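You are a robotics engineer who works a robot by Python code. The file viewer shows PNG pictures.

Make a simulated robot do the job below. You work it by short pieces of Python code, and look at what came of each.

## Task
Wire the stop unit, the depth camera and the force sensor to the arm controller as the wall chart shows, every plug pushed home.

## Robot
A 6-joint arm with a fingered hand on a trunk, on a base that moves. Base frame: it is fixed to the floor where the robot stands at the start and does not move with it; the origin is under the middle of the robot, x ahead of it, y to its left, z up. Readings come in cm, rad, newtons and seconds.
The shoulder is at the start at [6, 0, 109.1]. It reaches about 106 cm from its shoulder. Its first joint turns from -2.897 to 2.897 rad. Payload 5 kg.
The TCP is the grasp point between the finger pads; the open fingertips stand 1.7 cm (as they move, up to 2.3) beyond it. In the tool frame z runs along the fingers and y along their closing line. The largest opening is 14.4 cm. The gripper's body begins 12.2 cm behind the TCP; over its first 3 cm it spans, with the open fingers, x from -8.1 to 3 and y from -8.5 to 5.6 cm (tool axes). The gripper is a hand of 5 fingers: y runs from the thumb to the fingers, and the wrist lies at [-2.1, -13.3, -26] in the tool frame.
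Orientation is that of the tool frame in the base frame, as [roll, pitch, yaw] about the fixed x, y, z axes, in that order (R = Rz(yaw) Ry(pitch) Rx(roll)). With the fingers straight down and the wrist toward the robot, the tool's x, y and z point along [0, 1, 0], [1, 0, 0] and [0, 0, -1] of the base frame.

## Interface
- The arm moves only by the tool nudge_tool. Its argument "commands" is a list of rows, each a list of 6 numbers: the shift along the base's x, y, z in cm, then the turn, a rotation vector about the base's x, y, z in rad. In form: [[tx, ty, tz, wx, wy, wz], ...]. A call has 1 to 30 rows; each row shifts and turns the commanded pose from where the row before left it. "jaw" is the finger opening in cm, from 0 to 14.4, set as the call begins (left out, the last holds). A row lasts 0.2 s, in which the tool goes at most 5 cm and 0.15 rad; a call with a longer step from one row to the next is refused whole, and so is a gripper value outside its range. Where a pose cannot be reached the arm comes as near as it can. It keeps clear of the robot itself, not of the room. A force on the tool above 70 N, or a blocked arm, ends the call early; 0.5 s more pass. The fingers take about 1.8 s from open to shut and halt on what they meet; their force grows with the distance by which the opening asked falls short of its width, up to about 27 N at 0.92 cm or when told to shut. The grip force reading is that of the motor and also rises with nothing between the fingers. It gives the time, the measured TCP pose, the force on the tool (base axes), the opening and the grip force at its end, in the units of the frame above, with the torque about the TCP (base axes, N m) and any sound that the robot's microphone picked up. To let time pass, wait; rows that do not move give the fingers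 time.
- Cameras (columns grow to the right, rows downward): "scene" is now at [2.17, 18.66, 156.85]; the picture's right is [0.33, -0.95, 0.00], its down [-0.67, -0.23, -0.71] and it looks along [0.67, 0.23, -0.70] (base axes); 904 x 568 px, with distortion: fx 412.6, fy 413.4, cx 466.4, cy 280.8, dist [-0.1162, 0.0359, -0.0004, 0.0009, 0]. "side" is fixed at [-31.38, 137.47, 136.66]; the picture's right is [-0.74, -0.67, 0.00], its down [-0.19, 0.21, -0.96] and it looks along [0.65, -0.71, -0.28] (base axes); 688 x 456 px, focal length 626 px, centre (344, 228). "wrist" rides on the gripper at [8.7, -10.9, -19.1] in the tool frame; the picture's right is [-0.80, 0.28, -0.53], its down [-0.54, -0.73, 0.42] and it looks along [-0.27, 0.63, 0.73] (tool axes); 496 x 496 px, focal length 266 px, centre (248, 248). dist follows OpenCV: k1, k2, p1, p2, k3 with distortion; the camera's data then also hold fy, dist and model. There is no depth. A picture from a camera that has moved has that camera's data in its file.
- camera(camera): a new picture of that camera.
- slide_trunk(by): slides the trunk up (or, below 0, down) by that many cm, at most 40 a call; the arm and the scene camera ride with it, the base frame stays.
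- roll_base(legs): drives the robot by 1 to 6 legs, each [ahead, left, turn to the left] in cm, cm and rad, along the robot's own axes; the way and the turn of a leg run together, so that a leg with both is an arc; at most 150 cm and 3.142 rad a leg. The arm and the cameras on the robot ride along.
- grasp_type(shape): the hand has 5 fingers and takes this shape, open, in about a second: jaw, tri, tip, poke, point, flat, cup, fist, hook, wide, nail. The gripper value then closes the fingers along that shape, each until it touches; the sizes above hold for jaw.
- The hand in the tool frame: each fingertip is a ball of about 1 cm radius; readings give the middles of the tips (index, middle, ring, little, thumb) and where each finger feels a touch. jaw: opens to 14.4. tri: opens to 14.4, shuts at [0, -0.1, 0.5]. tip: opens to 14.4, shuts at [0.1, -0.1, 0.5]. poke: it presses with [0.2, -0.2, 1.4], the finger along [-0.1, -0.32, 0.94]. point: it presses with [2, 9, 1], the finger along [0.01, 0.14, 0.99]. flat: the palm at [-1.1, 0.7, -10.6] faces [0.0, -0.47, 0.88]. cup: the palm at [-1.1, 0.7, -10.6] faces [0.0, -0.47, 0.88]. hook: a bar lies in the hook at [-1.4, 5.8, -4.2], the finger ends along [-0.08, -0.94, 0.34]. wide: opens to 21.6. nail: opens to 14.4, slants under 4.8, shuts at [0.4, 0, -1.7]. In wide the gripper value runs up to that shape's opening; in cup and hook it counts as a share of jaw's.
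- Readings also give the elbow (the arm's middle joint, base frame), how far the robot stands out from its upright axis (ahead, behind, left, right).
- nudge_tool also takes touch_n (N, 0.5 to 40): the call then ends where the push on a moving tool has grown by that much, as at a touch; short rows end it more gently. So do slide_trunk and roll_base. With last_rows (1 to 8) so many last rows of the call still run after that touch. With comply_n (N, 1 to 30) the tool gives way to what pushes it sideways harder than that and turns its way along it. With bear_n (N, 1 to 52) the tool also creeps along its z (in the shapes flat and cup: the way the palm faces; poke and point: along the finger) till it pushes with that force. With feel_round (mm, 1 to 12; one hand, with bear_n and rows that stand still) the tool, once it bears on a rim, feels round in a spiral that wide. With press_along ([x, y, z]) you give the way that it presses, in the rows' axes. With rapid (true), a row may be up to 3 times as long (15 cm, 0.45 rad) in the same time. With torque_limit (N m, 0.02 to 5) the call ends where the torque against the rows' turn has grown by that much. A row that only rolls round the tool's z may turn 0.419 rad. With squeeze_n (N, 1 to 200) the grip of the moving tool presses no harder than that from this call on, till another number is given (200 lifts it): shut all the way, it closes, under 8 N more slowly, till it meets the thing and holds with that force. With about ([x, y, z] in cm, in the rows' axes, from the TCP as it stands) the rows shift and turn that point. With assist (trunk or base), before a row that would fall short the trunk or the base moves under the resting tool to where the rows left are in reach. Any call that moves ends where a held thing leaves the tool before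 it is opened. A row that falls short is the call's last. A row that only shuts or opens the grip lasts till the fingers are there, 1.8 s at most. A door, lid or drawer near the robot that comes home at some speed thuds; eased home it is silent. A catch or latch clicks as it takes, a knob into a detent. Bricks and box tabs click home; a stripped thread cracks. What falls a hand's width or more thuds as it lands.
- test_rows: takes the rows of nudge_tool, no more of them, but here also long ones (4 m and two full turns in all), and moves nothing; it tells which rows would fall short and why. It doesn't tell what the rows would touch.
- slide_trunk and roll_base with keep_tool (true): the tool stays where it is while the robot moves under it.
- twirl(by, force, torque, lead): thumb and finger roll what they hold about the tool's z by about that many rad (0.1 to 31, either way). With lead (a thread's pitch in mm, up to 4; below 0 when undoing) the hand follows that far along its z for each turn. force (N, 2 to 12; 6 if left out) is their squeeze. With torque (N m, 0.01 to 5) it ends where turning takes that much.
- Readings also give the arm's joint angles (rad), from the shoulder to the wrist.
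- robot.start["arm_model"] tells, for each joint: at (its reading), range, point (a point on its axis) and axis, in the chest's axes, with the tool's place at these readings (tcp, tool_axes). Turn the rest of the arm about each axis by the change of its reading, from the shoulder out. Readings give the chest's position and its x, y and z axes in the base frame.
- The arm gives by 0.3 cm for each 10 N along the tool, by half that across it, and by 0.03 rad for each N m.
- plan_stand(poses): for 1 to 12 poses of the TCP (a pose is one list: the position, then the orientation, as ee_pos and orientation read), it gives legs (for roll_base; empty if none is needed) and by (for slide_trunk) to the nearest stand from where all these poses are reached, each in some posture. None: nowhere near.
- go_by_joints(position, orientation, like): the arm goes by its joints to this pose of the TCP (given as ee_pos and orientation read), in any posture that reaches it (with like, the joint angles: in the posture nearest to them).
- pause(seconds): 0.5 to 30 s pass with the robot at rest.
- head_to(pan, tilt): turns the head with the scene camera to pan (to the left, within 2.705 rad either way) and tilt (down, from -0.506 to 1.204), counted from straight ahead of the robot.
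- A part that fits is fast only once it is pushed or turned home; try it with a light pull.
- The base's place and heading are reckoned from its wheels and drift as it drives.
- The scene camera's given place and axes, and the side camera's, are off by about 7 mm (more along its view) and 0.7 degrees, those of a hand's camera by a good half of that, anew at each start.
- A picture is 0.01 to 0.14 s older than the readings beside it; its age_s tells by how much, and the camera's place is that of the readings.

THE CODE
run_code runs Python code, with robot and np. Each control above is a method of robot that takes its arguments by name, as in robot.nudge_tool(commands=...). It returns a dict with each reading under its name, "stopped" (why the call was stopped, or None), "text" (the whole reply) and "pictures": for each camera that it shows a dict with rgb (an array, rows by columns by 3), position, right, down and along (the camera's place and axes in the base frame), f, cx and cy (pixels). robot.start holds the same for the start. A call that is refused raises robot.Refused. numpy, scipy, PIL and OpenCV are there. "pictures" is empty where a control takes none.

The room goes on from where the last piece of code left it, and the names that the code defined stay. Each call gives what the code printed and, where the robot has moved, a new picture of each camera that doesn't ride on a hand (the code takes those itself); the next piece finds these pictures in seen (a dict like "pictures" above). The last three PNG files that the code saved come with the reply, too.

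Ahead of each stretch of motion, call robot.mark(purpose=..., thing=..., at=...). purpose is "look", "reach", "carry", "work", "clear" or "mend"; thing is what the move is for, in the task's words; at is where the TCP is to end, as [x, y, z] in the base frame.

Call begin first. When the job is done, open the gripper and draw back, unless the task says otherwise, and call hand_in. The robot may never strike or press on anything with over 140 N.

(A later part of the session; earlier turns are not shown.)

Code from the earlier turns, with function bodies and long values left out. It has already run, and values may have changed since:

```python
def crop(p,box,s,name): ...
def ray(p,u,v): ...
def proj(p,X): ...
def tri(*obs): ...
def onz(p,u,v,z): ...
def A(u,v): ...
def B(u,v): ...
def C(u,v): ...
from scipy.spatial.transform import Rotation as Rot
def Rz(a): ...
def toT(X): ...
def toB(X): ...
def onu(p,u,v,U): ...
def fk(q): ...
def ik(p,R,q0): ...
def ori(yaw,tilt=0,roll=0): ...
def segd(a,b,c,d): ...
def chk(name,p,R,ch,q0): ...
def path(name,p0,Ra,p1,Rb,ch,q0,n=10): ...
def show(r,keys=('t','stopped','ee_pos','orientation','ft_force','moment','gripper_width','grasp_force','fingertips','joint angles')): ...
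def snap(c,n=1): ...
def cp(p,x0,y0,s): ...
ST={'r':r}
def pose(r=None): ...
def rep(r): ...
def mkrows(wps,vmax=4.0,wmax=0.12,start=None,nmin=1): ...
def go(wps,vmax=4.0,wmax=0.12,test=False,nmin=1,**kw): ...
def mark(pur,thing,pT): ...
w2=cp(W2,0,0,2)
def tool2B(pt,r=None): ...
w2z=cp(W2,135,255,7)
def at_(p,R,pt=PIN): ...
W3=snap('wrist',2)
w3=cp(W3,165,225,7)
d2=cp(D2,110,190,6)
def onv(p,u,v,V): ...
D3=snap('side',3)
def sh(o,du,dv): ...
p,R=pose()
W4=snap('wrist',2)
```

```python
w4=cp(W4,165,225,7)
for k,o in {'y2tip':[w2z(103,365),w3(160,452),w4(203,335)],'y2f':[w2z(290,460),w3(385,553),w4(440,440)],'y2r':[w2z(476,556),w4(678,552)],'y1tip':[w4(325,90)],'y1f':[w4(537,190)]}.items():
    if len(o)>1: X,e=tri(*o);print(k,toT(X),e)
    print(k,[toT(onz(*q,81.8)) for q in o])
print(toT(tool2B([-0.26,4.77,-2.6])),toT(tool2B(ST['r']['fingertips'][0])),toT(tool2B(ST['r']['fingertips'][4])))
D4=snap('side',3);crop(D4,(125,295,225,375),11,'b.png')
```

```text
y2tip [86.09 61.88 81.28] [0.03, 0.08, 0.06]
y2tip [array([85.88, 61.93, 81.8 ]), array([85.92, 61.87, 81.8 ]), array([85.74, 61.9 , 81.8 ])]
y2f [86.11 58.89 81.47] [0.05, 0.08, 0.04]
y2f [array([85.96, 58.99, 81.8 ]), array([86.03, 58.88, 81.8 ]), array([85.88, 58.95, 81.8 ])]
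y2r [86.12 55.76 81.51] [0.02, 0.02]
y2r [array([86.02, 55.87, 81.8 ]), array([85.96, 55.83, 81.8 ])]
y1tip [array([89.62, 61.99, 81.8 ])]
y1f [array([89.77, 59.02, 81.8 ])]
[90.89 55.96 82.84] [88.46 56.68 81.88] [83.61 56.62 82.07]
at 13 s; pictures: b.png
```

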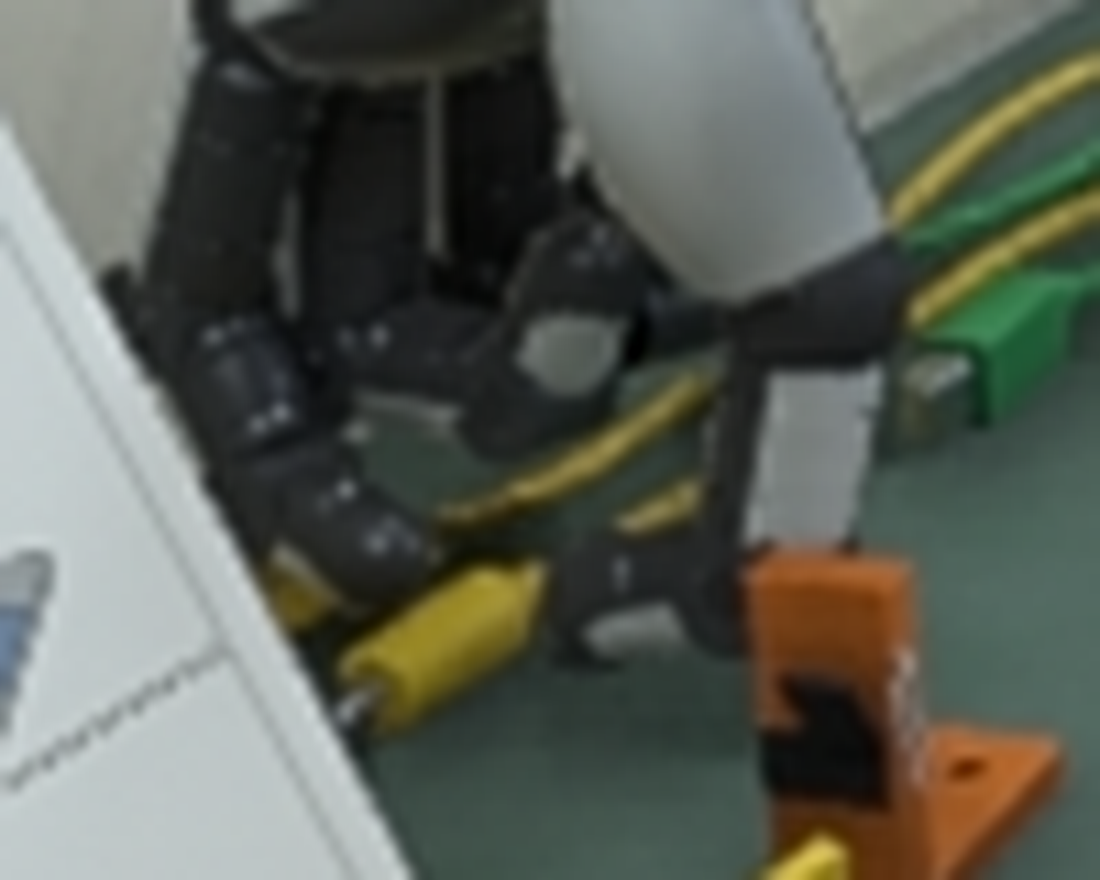

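```python
p,R=pose()
go([(p+[-0.7,0.05,-0.1],R),(p+[-1.0,0.05,-0.5],R),(p+[-1.05,0.05,-1.5],R)],vmax=.3,touch_n=3)
W5=snap('wrist',2);crop(W5,(165,225,325,365),7,'a.png')
```

```text
t 15.0 stop stopped in row 6: the force on the tool changed by as much as was asked; the commanded pose now lies on the row's line, as far along as the tool got TCP [85.26 56.63 80.23] yaw 90.2 z [ 0.01  0.18 -0.98] F [ 0.36 -1.17  0.5 ] M [-0.05 -0.    0.01] w 2.61 g 0.0
   tips [0.43, 2.33, -1.58] [0.27, -2.51, -1.75] q [-0.681, 1.15, 0.0, 1.108, -0.433, 0.264, 0.681] chz 117.55
   > joints allow a turn about the tool's z of: [0.873, 0.0]
   > stopped in row 6: the force on the tool changed by as much as was asked; the commanded pose now lies on the row's line, as far along as the tool got
at 15 s; pictures: scene, side, a.png
```

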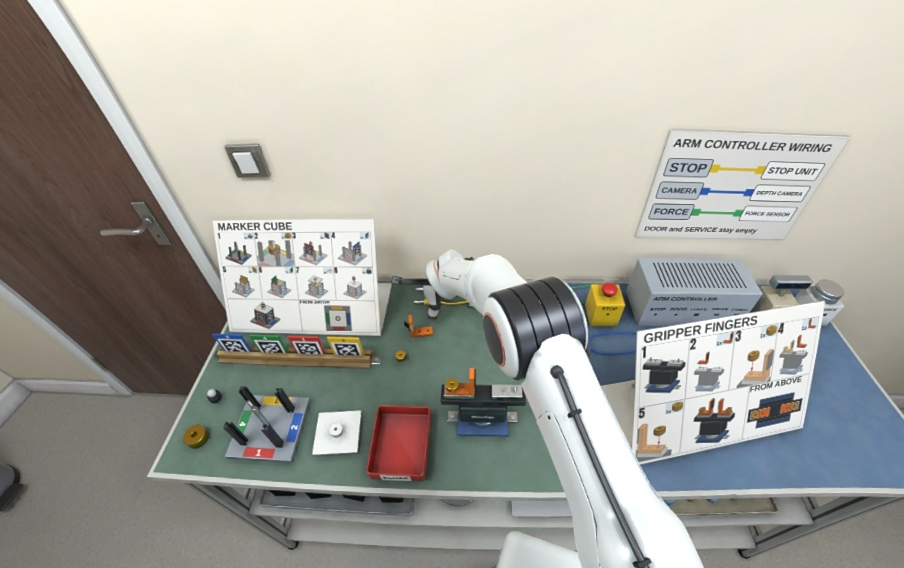

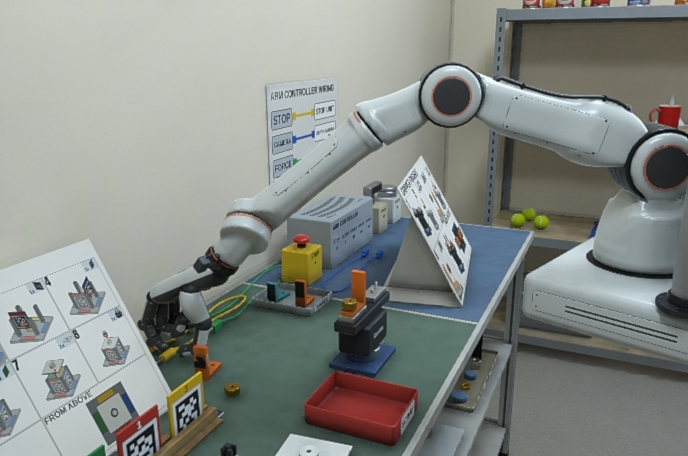

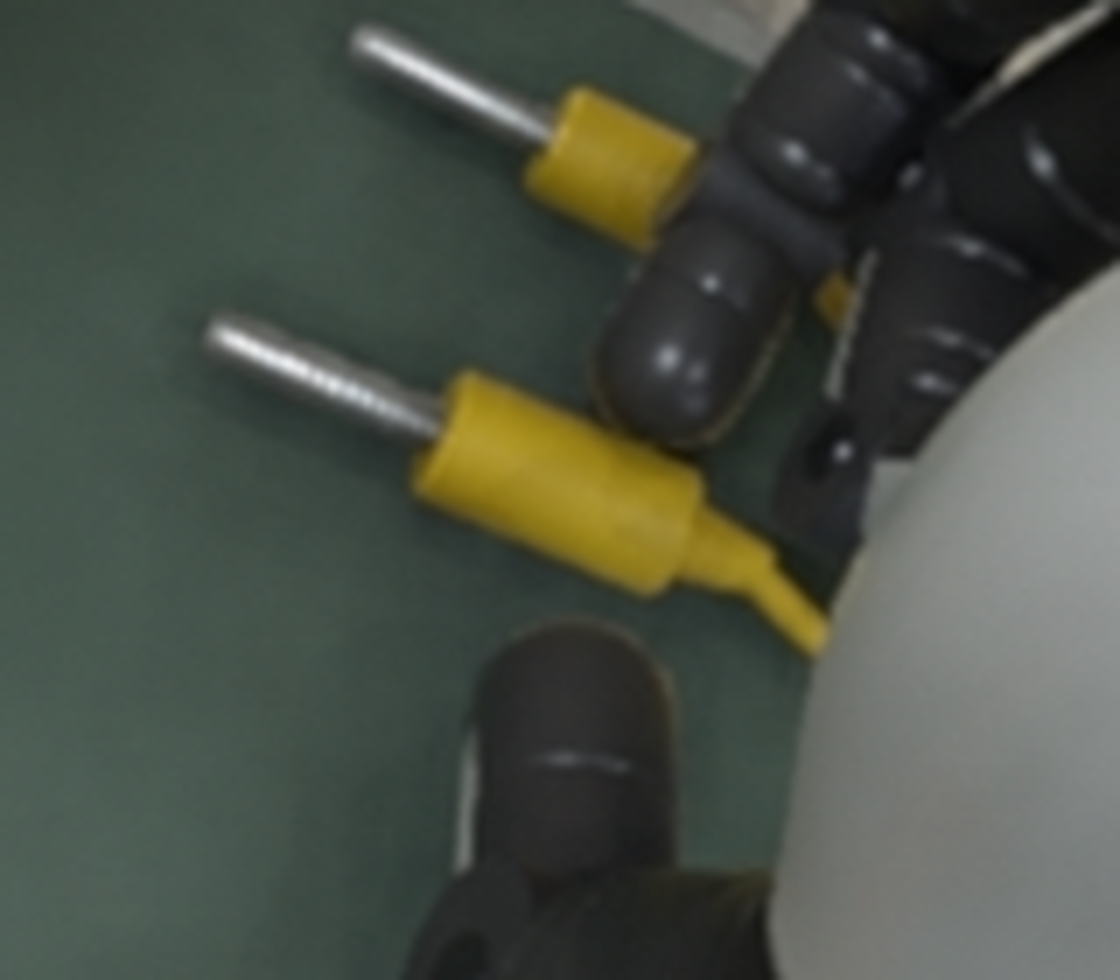

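```python
Z=[0]*6
r=rep(robot.nudge_tool(commands=[Z]*4,jaw=0,squeeze_n=6,bear_n=2.5,press_along=[0,0,-1]))
W6=snap('wrist',2);crop(W6,(165,225,325,365),7,'a.png')
```

```text
t 17.6 stop None TCP [85.22 56.66 80.35] yaw 90.2 z [ 0.01  0.18 -0.98] F [-0.24 -1.71  2.8 ] M [ 0.    0.01 -0.01] w 0.8 g 5.8
   tips [0.53, 1.24, -1.52] [0.29, -1.78, -1.82] q [-0.681, 1.148, 0.0, 1.107, -0.433, 0.264, 0.682] chz 117.56
   > mean force: [-0.15, -0.4, 2.98]
   > touch: [[-0.2, 0.58, -0.59], -, -, -, [-0.11, -1.03, -0.66]]
   > joints allow a turn about the tool's z of: [0.873, 0.0]
at 18 s; pictures: scene, side, a.png
```

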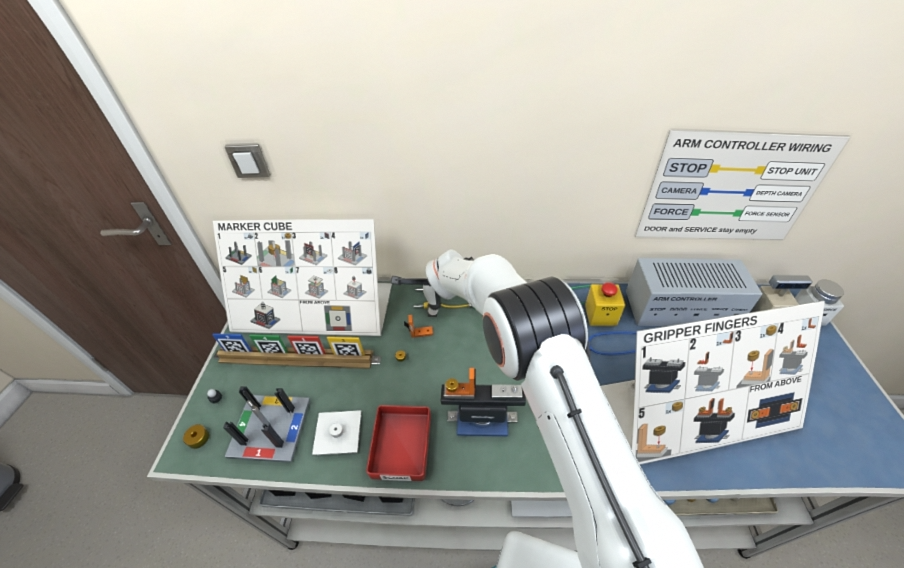

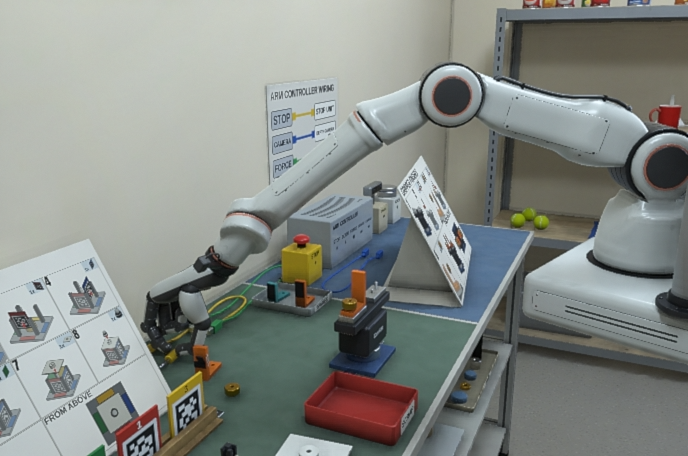

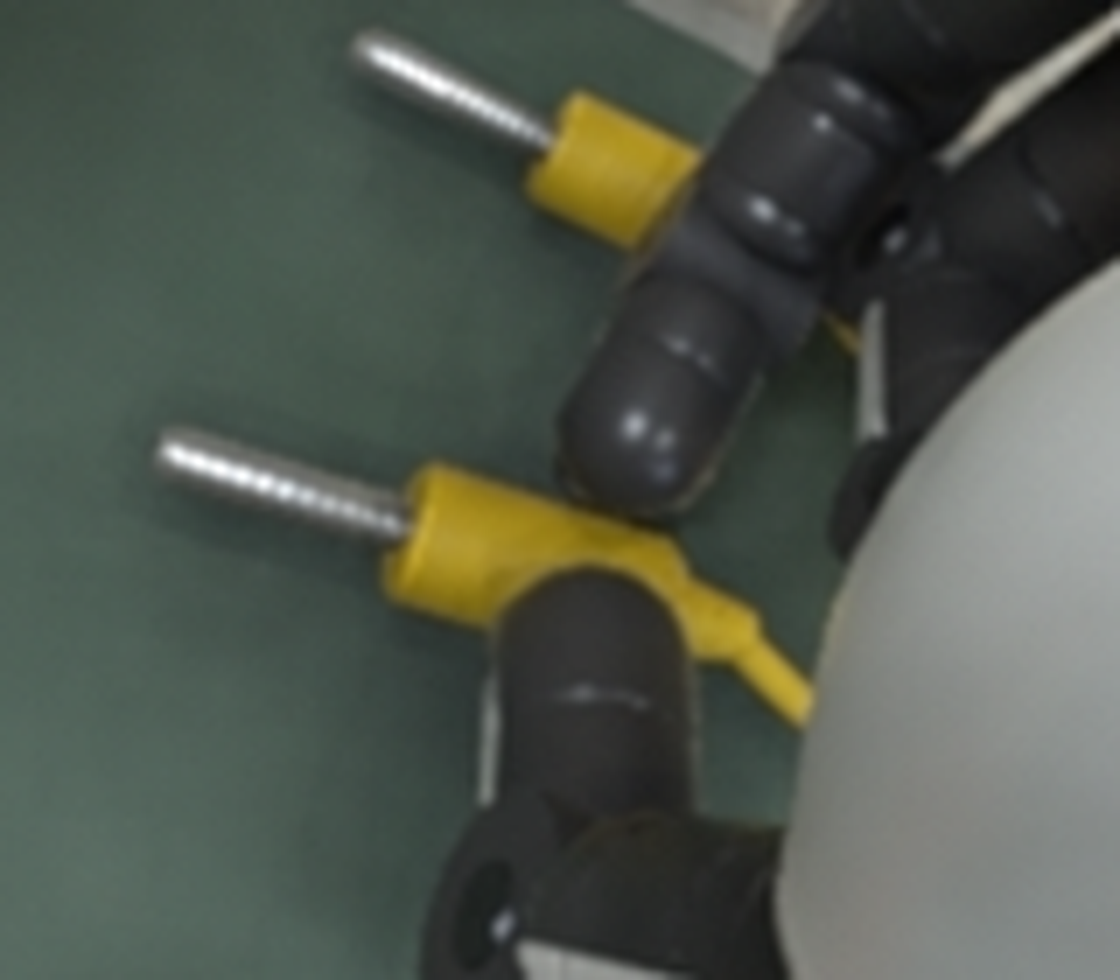

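```python
mark('carry','yellow stop lead plug',[72,-3,84.5])
r=rep(robot.nudge_tool(commands=[[0,0,.3,0,0,0],[0,0,.6,0,0,0],[0,0,.8,0,0,0],[0,0,.8,0,0,0],[0,0,.8,0,0,0],[0,0,.8,0,0,0]],jaw=0,squeeze_n=16))
W7=snap('wrist',2);crop(W7,(165,225,325,365),7,'a.png')
D7=snap('side',3);crop(D7,(125,285,225,365),11,'b.png')
```

```text
t 19.3 stop None TCP [85.07 56.53 84.2 ] yaw 90.1 z [ 0.    0.18 -0.98] F [ 0.45 -0.57 -0.9 ] M [ 0.03  0.   -0.03] w 0.6 g 15.9
   tips [0.41, 1.31, -1.51] [0.33, -1.83, -1.66] q [-0.681, 1.07, 0.0, 1.147, -0.387, 0.311, 0.611] chz 117.55
   > touch: [[-0.18, 0.66, -0.59], -, -, -, [-0.18, -0.98, -0.49]]
   > joints allow a turn about the tool's z of: [0.873, 0.0]
at 19 s; pictures: scene, side, a.png, b.png
```

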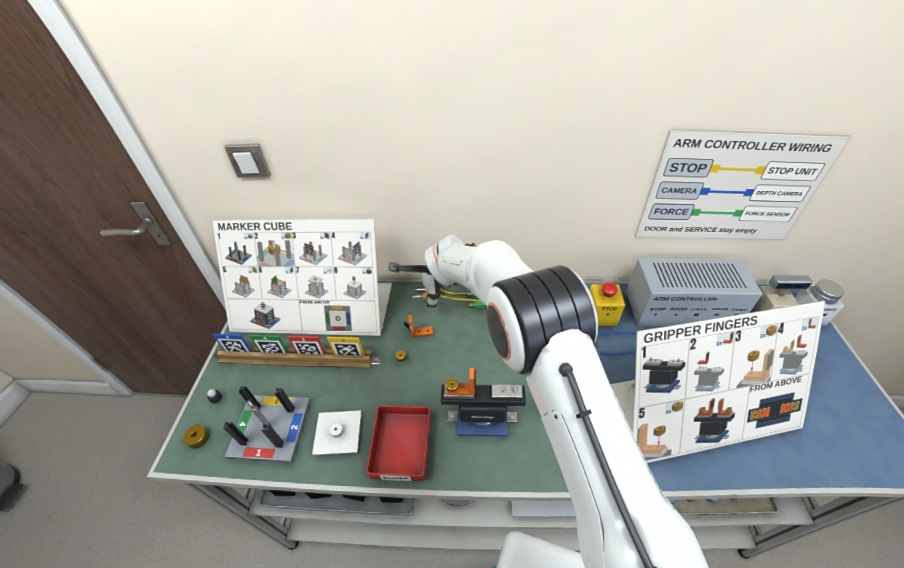

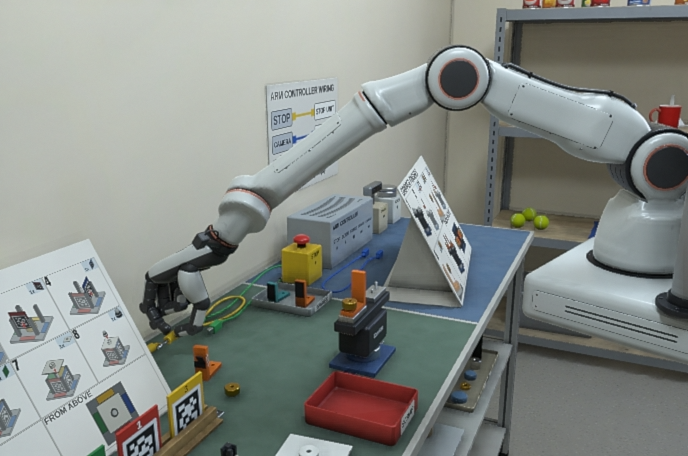

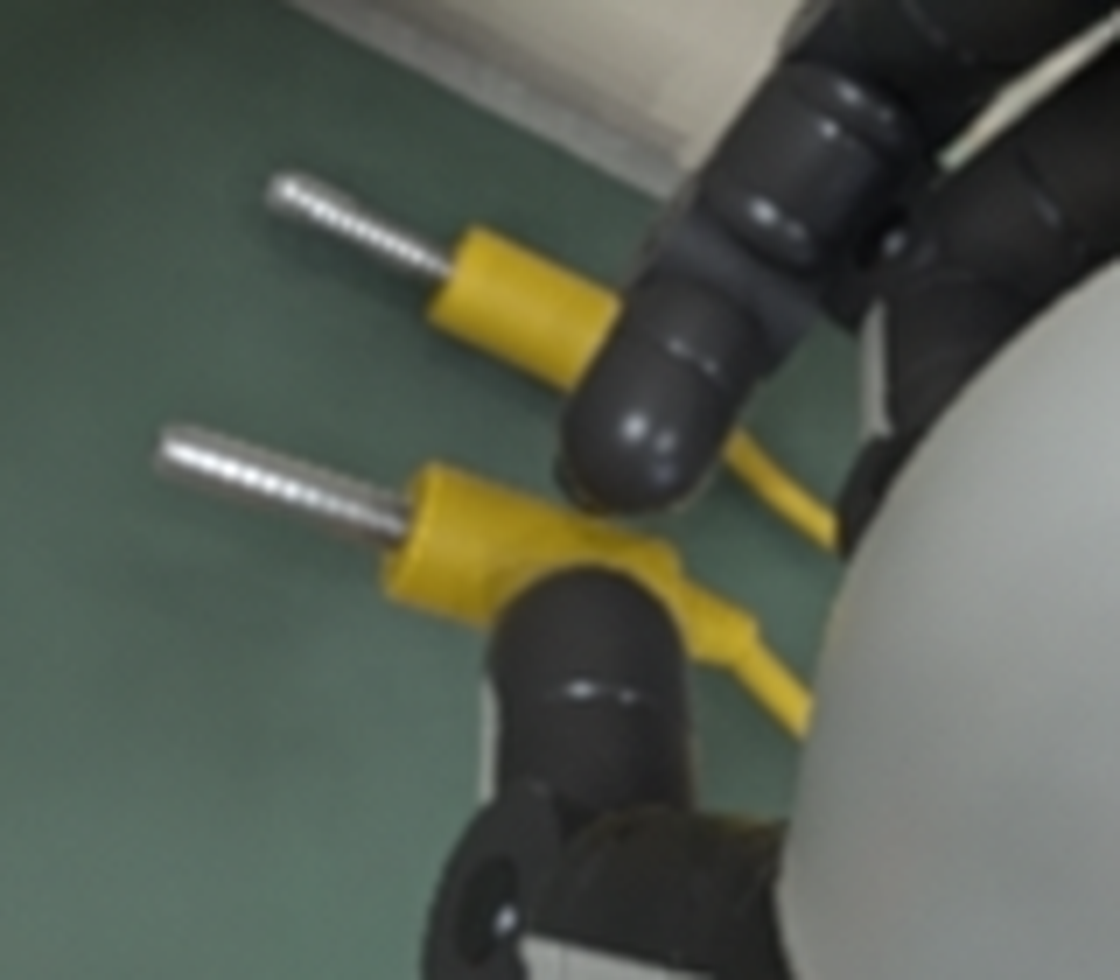

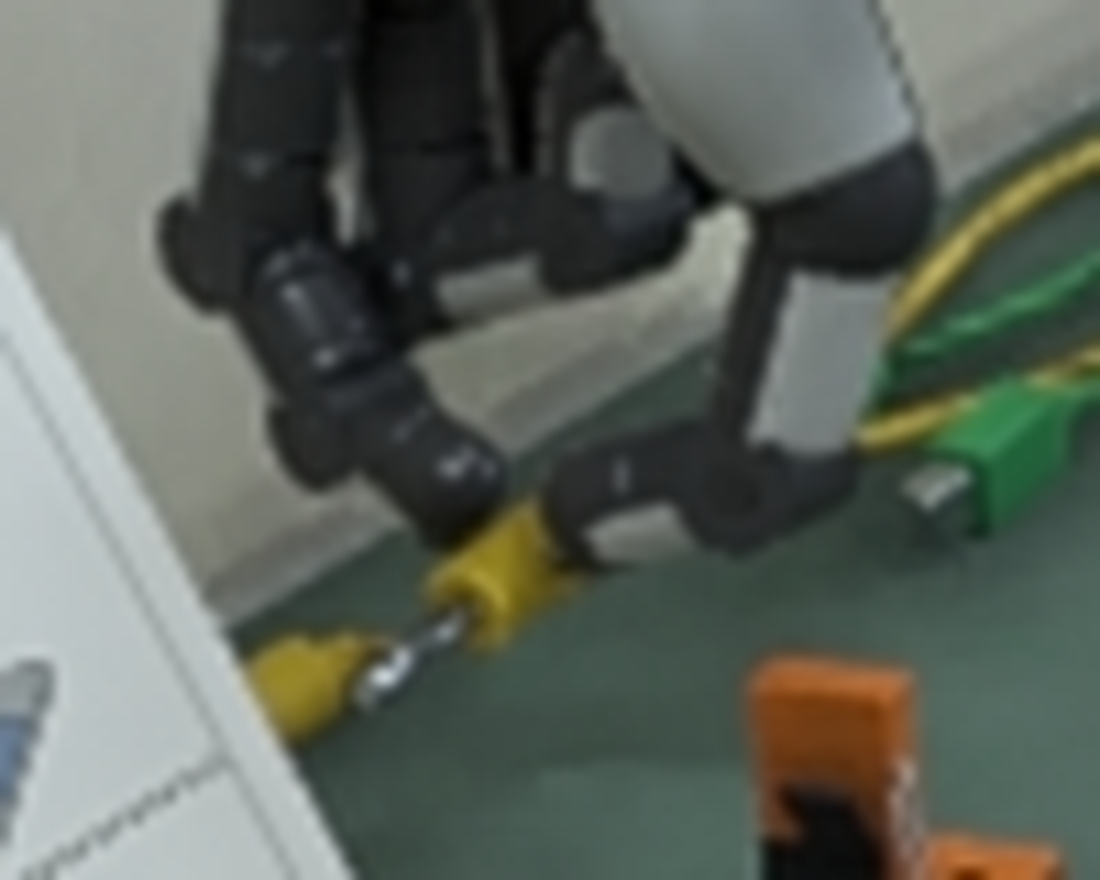

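```python
w6=cp(W6,165,225,7);w7=cp(W7,165,225,7)
CAMP=None
def cam2tool():
    r=ST['r'];Rb=Rot.from_euler('xyz',r['orientation']).as_matrix();w=snap('wrist')
    return (w['position']-np.array(r['ee_pos']))@Rb, np.array([w['right'],w['down'],w['along']])@Rb
cpT,cRT=cam2tool();print(cpT,cRT)
def toolof(W):
    Rb=np.array([W['right'],W['down'],W['along']]).T@np.linalg.inv(cRT.T); return W['position']-Rb@cpT,Rb
def intool(W,XB):
    t,Rb=toolof(W);return (XB-t)@Rb
for z in (81.3,81.5):
    a=onz(*w6(158,450),z);b=onz(*w6(412,530),z);c=onz(*w6(745,635),z)
    print(toT(a),toT(b),toT(c),np.linalg.norm(a-b),intool(W6,a),intool(W6,b),intool(W6,c))
wp=[at_([84.5,54,92],ori(np.radians(88),10)),at_([81,38,97.5],ori(np.radians(50),10)),at_([70.5,19,93],ori(np.radians(5),10))]
go(wp,test=True)
```

```text
[  8.79 -10.92 -19.12] [[-0.8   0.28 -0.54]
 [-0.54 -0.73  0.42]
 [-0.27  0.63  0.73]]
[83.71 61.75 81.3 ] [84.19 58.76 81.3 ] [84.87 54.52 81.3 ] 3.027996637695496 [ 5.26 -1.55 -0.09] [ 2.32 -1.08 -0.62] [-1.85 -0.4  -1.37]
[83.61 61.76 81.5 ] [84.08 58.8  81.5 ] [84.76 54.6  81.5 ] 2.996602167631261 [ 5.3  -1.65 -0.28] [ 2.39 -1.18 -0.81] [-1.74 -0.51 -1.56]
16 every row is in reach
fingertips at the last pose, as now bent (base frame): [[61.9, 38.6, 93.0], [58.7, 39.1, 99.4], [56.4, 38.4, 100.0], [54.6, 37.9, 100.4], [60.6, 41.4, 93.2]]
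at 19 s; pictures: scene, side
```

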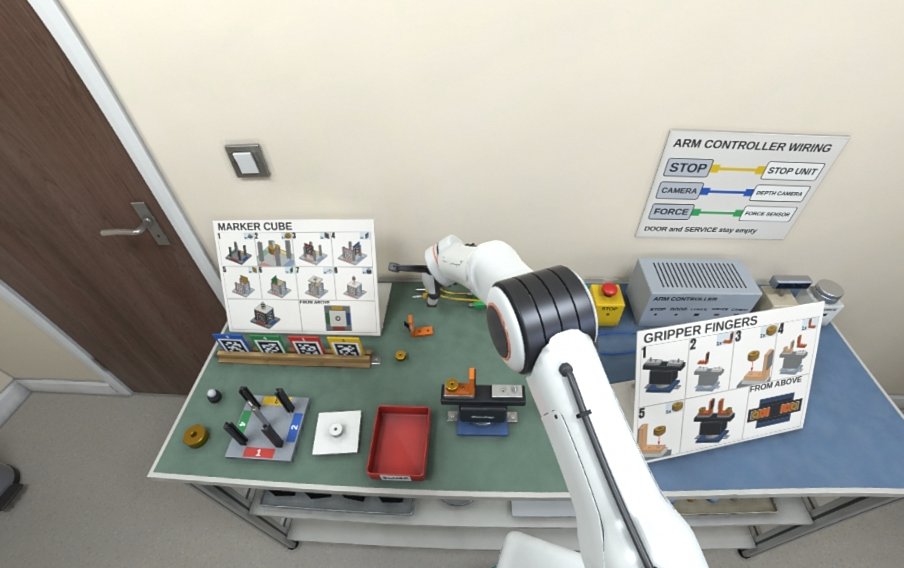

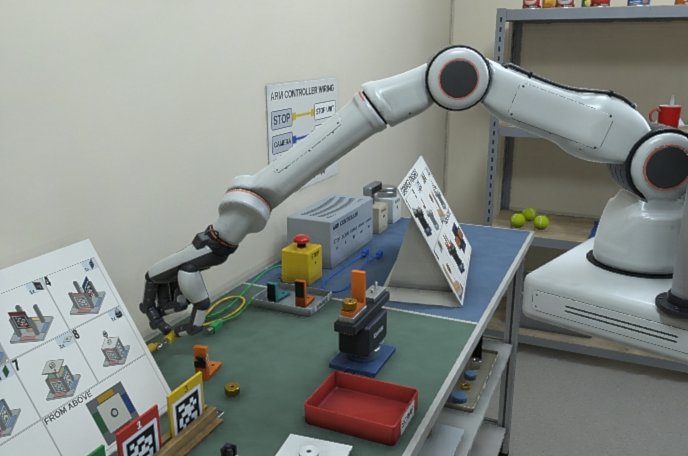

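```python
d7=cp(D7,125,285,11)
tips=ST['r']['fingertips']
for i in (0,4): print((proj(D7,tool2B(tips[i]))+.5-[125,285])*11,(proj(W7,tool2B(tips[i]))+.5-[165,225])*7)
for t in ([-0.18, 0.66, -0.59],[-0.18, -0.98, -0.49]): print((proj(D7,tool2B(t))+.5-[125,285])*11,(proj(W7,tool2B(t))+.5-[165,225])*7)
for du,dv in [(3.1,2.2),(2,1.5)]:
  for k,o in {'tip':[sh(d7(362,698),du,dv),w7(160,447)],'front':[sh(d7(468,610),du,dv),w7(412,530)]}.items():
    X,e=tri(*o);print(k,toT(X),e,intool(W7,X))
crop(D7,(152,322,192,356),26,'b.png');crop(W7,(215,275,285,335),15,'a.png')
```

```text
[471.04 499.82] [640.71 420.57]
[624.63 524.11] [579.52 648.95]
[522.39 551.26] [623.05 510.73]
[600.18 574.92] [581.43 628.77]
tip [83.9  61.69 84.48] [0.0, 0.0] [ 5.12 -1.16  0.63]
front [84.3  58.59 84.56] [0.02, 0.02] [ 2.09 -0.77  0.  ]
tip [83.96 61.74 84.59] [0.11, 0.11] [ 5.2  -1.1   0.53]
front [84.34 58.66 84.7 ] [0.09, 0.09] [ 2.19 -0.73 -0.12]
at 19 s; pictures: b.png, a.png
```

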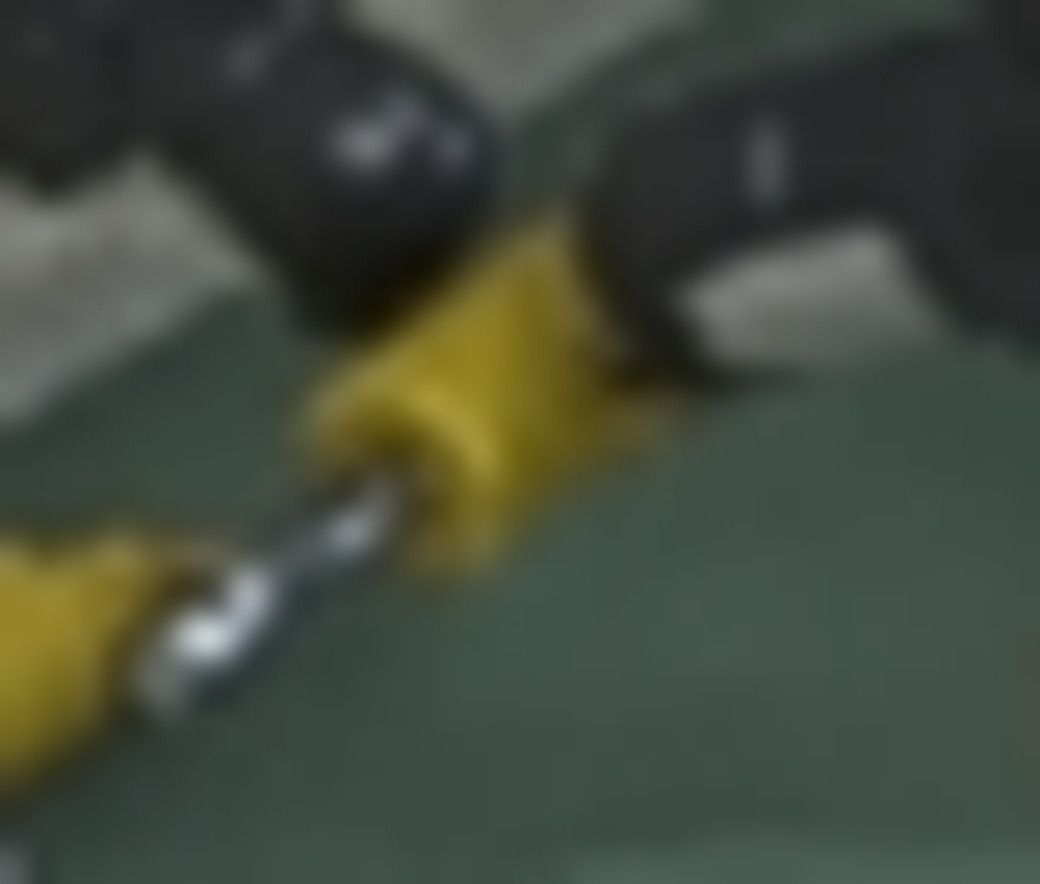

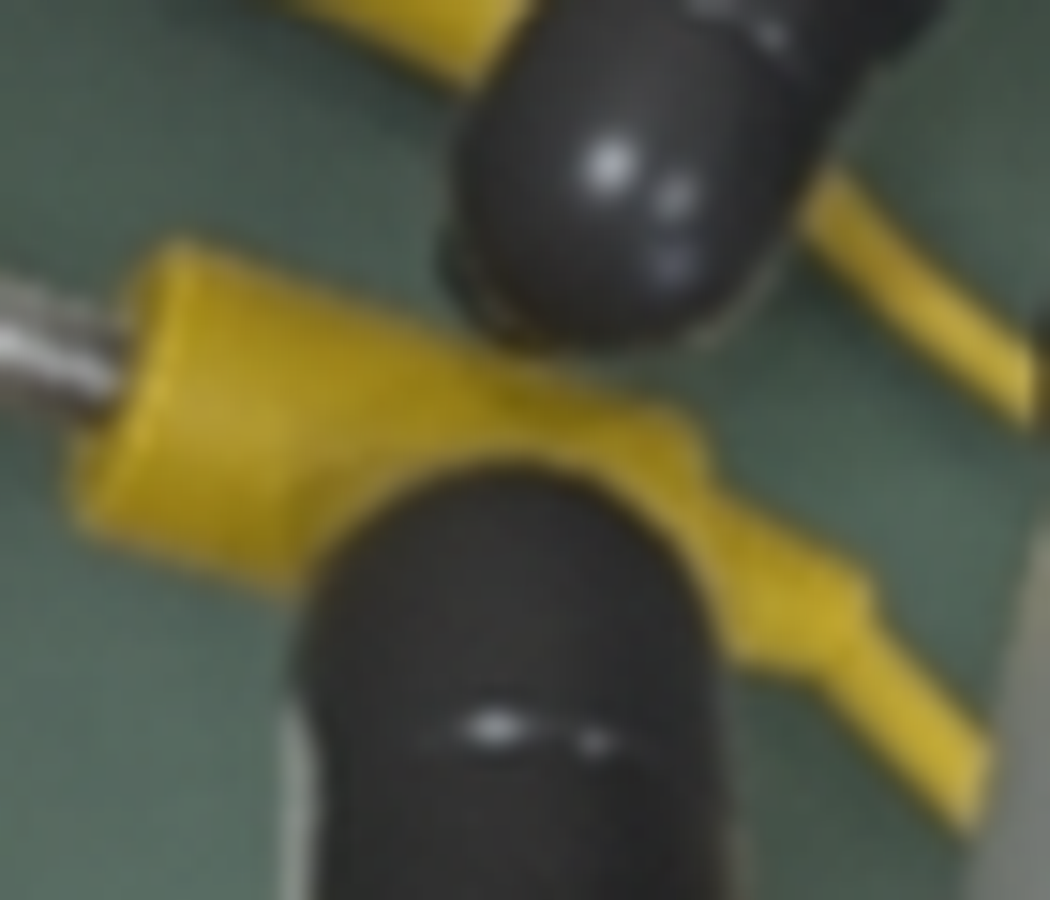

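```python
a=intool(W6,onz(*w6(158,450),80.78));b=intool(W6,onz(*w6(412,530),80.78))
TIP=a;AXP=(a-b)/np.linalg.norm(a-b);print(TIP,b,AXP)
mark('carry','yellow stop lead plug',[72,10,84.5])
wp=[at_([84.5,54,92],ori(np.radians(88),10)),at_([81,38,97.5],ori(np.radians(50),10)),at_([70,20,93],ori(np.radians(5),10))]
go(wp,vmax=3.5,wmax=.11)
W8=snap('wrist',2);crop(W8,(0,0,496,496),2,'a.png')
```

```text
[ 5.17 -1.3   0.43] [ 2.15 -0.81 -0.12] [ 0.97 -0.16  0.18]
t 23.4 stop None TCP [69.88 19.87 91.37] yaw 5.0 z [ 0.18  0.01 -0.98] F [-0.67  0.53 -0.1 ] M [ 0.03 -0.02 -0.01] w 0.6 g 15.8
   tips [0.41, 1.31, -1.51] [0.33, -1.83, -1.66] q [-0.449, 0.623, 0.0, 1.77, -1.203, 1.002, 2.08] chz 117.57
   > touch: [[-0.22, 0.61, -0.6], -, -, -, [-0.23, -0.94, -0.6]]
   > joints allow a turn about the tool's z of: [2.443, -1.047]
at 23 s; pictures: scene, side, a.png
```

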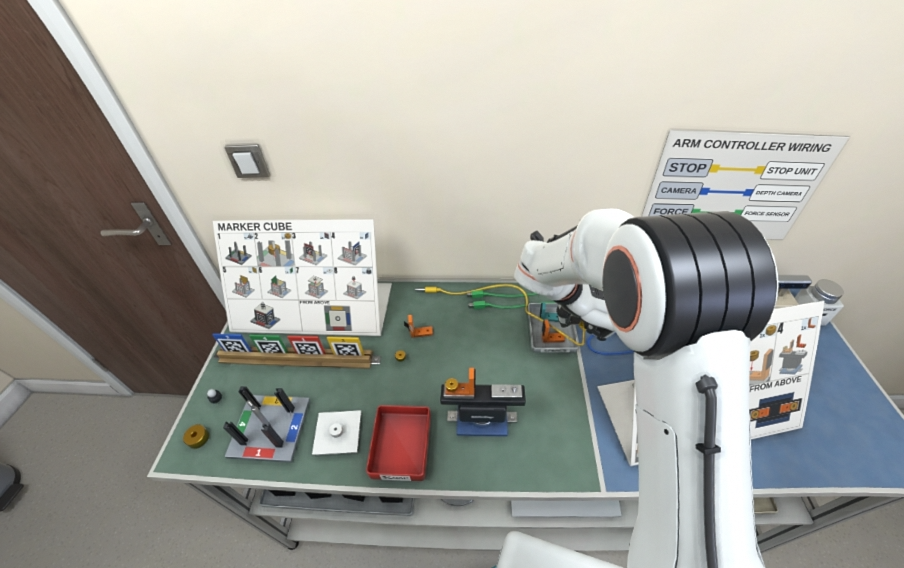

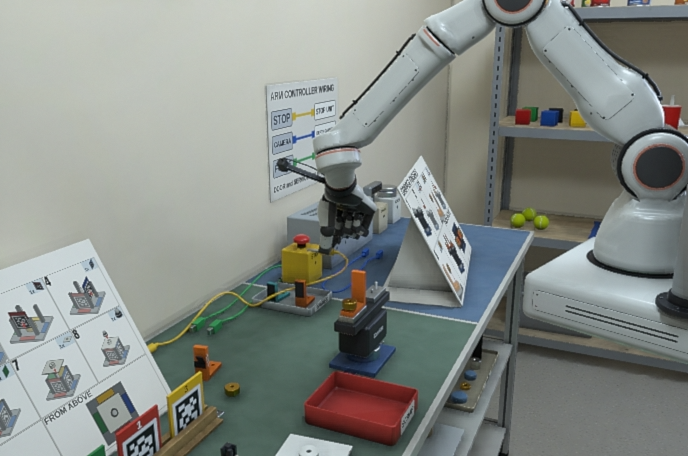

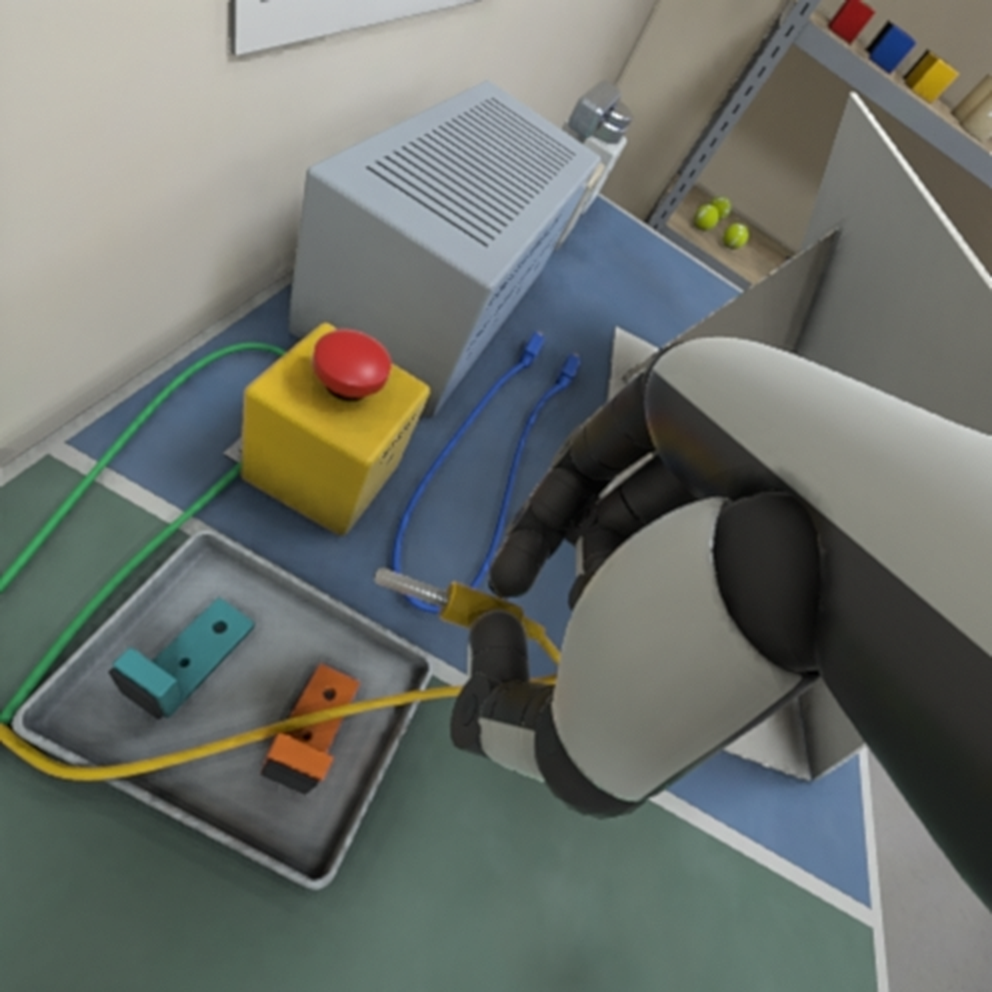

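```python
W8=snap('wrist',4);D8=snap('side',3)
crop(W8,(110,150,250,310),7,'a.png');crop(W8,(205,30,345,220),6,'b.png');crop(D8,(220,200,400,340),7,'c.png')
```

```text
at 23 s; pictures: a.png, b.png, c.png
```

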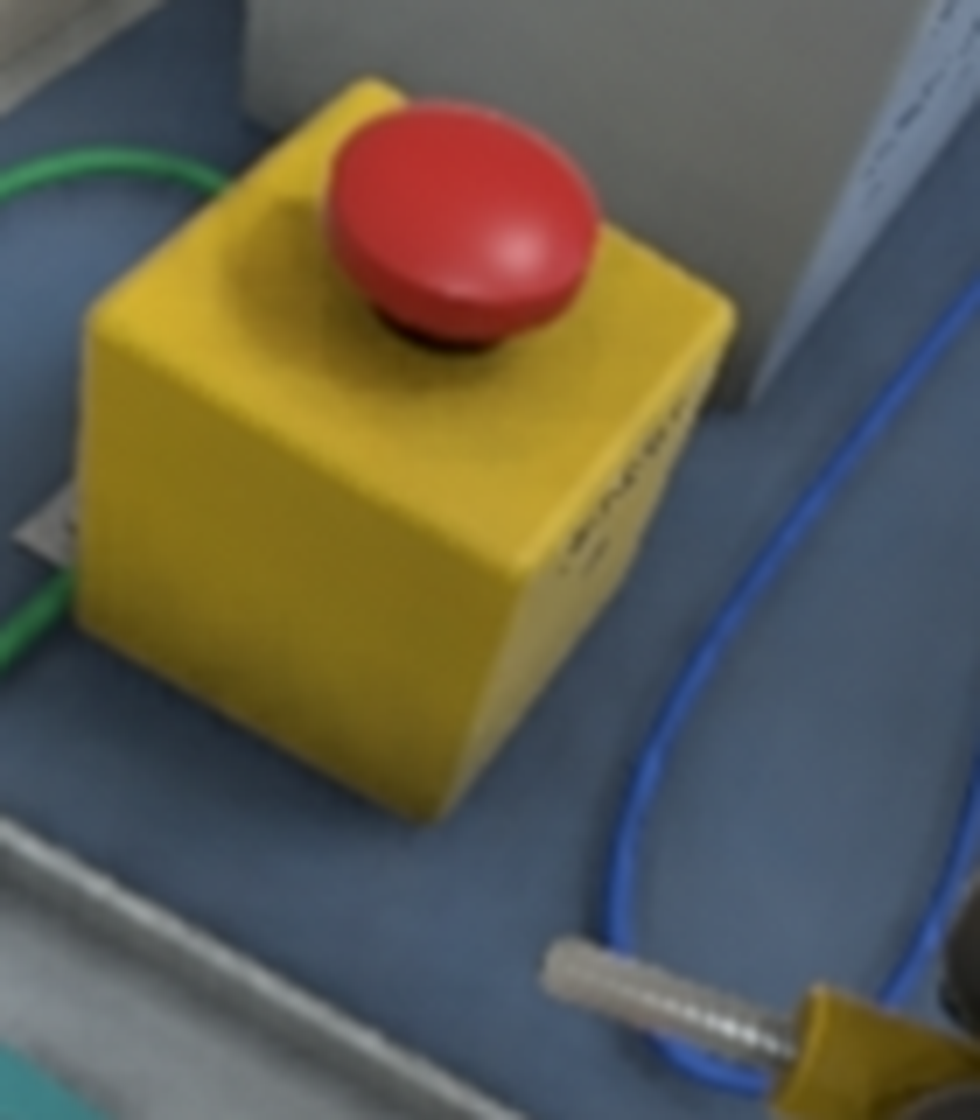

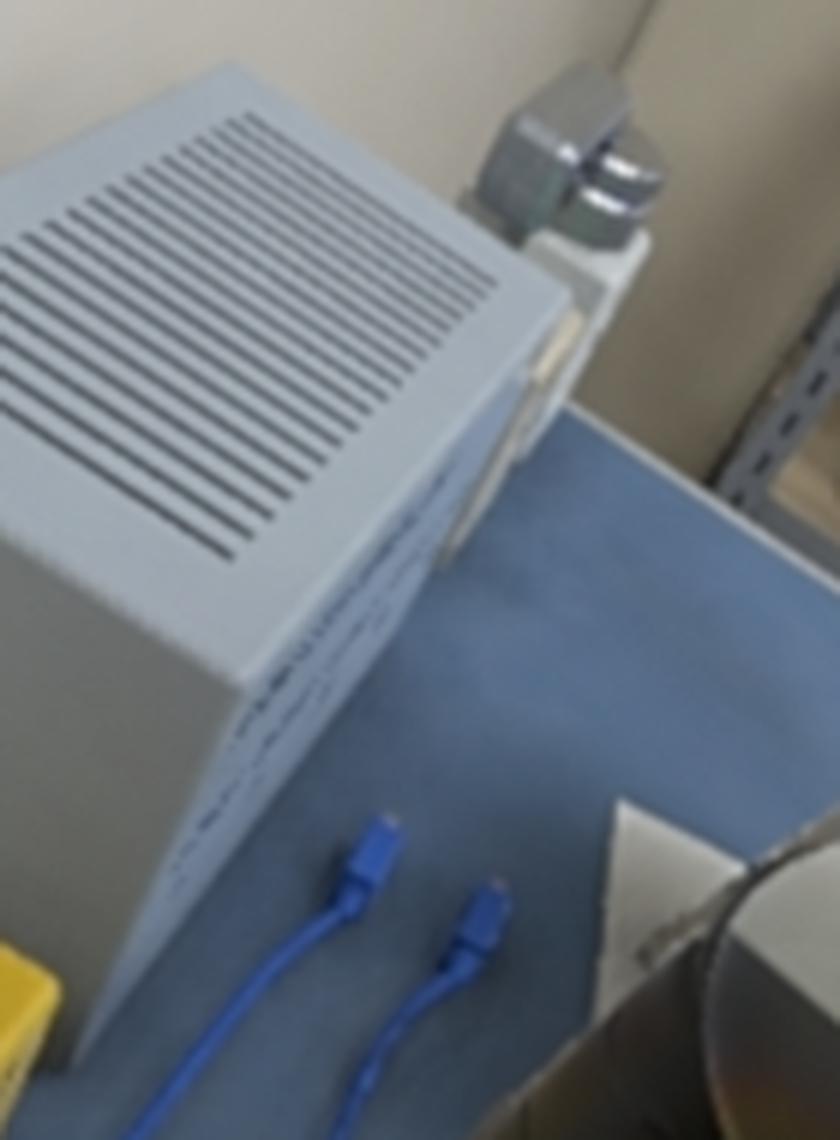

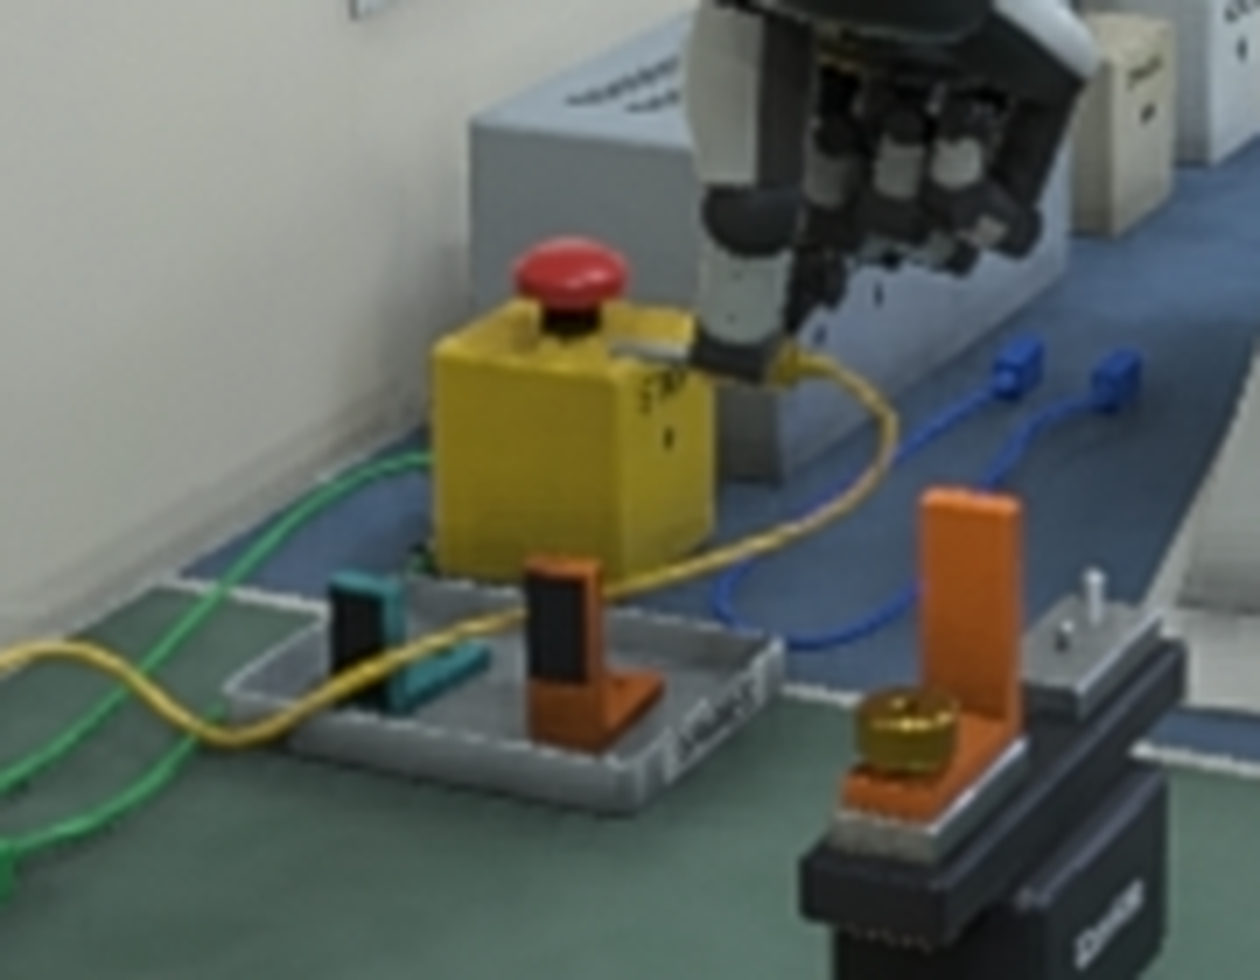

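```python
w8=cp(W8,110,150,7);w8b=cp(W8,205,30,6);d8=cp(D8,220,200,7)
for k,o in {'bBL':w8(75,624),'bFL':w8(432,829),'cFL':w8b(75,1070),'cFR':w8b(395,635),'cBL':w8(240,110),'foot':w8b(620,798)}.items(): print(k,toT(onz(*o,80.0)))
for z in (88,):
  for k,o in {'tBL':w8(86,320),'tBR':w8(372,70),'tFR':w8(740,310),'tFL':w8(520,577)}.items(): print(k,toT(onz(*o,z)))
for k,o in {'cTFL':w8b(240,690),'cTFR':w8b(575,292),'cTBR':w8b(230,60),'cTBL':(W8,153.5,85)}.items(): print(k,toT(onz(*o,93)))
print('hole',toT(onz(*w8(596,552),85.0)),toT(tri(w8(596,552),sh(d8(669,437),3.1,2.2))[0]))
for k,o in {'b1f':w8b(388,825),'b1r':w8b(358,880),'b2f':w8b(495,887),'b2r':w8b(470,945)}.items(): print(k,toT(onz(*o,81.0)))
print('cardTR',toT(onz(W8,426.5,46,107)))
print('tip side pred',(proj(D8,tool2B(TIP))+.5-[220,200])*7,'wrist',(proj(W8,tool2B(TIP))+.5-[110,150])*7)
```

```text
bBL [85.99 14.66 80.  ]
bFL [78.61 14.56 80.  ]
cFL [78.45  1.11 80.  ]
cFR [ 78.46 -27.36  80.  ]
cBL [91.56  1.62 80.  ]
foot [ 67.83 -26.43  80.  ]
tBL [86.15 14.43 88.  ]
tBR [86.27  6.61 88.  ]
tFR [78.61  6.83 88.  ]
tFL [78.72 14.34 88.  ]
cTFL [78.61  1.94 93.  ]
cTFR [ 78.61 -27.56  93.  ]
cTBR [ 91.52 -27.21  93.  ]
cTBL [91.37  1.86 93.  ]
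hole [78.51 10.88 85.  ] [78.3  10.62 84.93]
b1f [ 74.81 -14.98  81.  ]
b1r [ 74.68 -11.54  81.  ]
b2f [ 70.68 -15.34  81.  ]
b2r [ 70.54 -11.85  81.  ]
cardTR [ 64.1  -24.31 107.  ]
tip side pred [621.1  371.02] wrist [553.   972.91]
at 23 s; pictures: none, as the robot has not moved
```

```python
def align(axp,upT=np.array([0,0,-1.])):
    # R (tool->bench) that takes the plug axis to +u and the plug's up to +z
    x=axp/np.linalg.norm(axp);z=upT-x*(upT@x);z/=np.linalg.norm(z);y=np.cross(z,x)
    return np.array([x,y,z])
Ri=align(AXP);print(Ri)
mark('carry','yellow stop lead plug',at_([77.3,10.7,85],Ri,TIP)[0])
go([at_([76.3,12.5,88],Ri,TIP),at_([77.3,10.7,85.0],Ri,TIP)],vmax=2.2,wmax=.07)
W9=snap('wrist',4);D9=snap('side',4)
crop(W9,(150,200,290,340),7,'a.png');crop(D9,(275,225,355,295),14,'b.png')
print(toT(tool2B(TIP)),(proj(W9,tool2B(TIP))+.5-[150,200])*7)
```

```text
[[ 0.97 -0.16  0.18]
 [-0.16 -0.99  0.  ]
 [ 0.17 -0.03 -0.98]]
t 25.6 stop None TCP [72.11 10.39 84.61] yaw -8.9 z [ 0.17 -0.   -0.98] F [-0.03 -0.73 -0.1 ] M [ 0.05  0.06 -0.02] w 0.6 g 16.2
   tips [0.41, 1.31, -1.51] [0.33, -1.83, -1.66] q [-0.29, 0.85, 0.0, 1.553, -1.15, 1.03, 2.101] chz 117.57
   > touch: [[-0.19, 0.55, -0.61], -, -, -, [-0.24, -1.0, -0.6]]
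   > joints allow a turn about the tool's z of: [2.269, -1.047]
[77.41 10.88 85.1 ] [263.14 616.01]
at 26 s; pictures: scene, side, a.png, b.png
```

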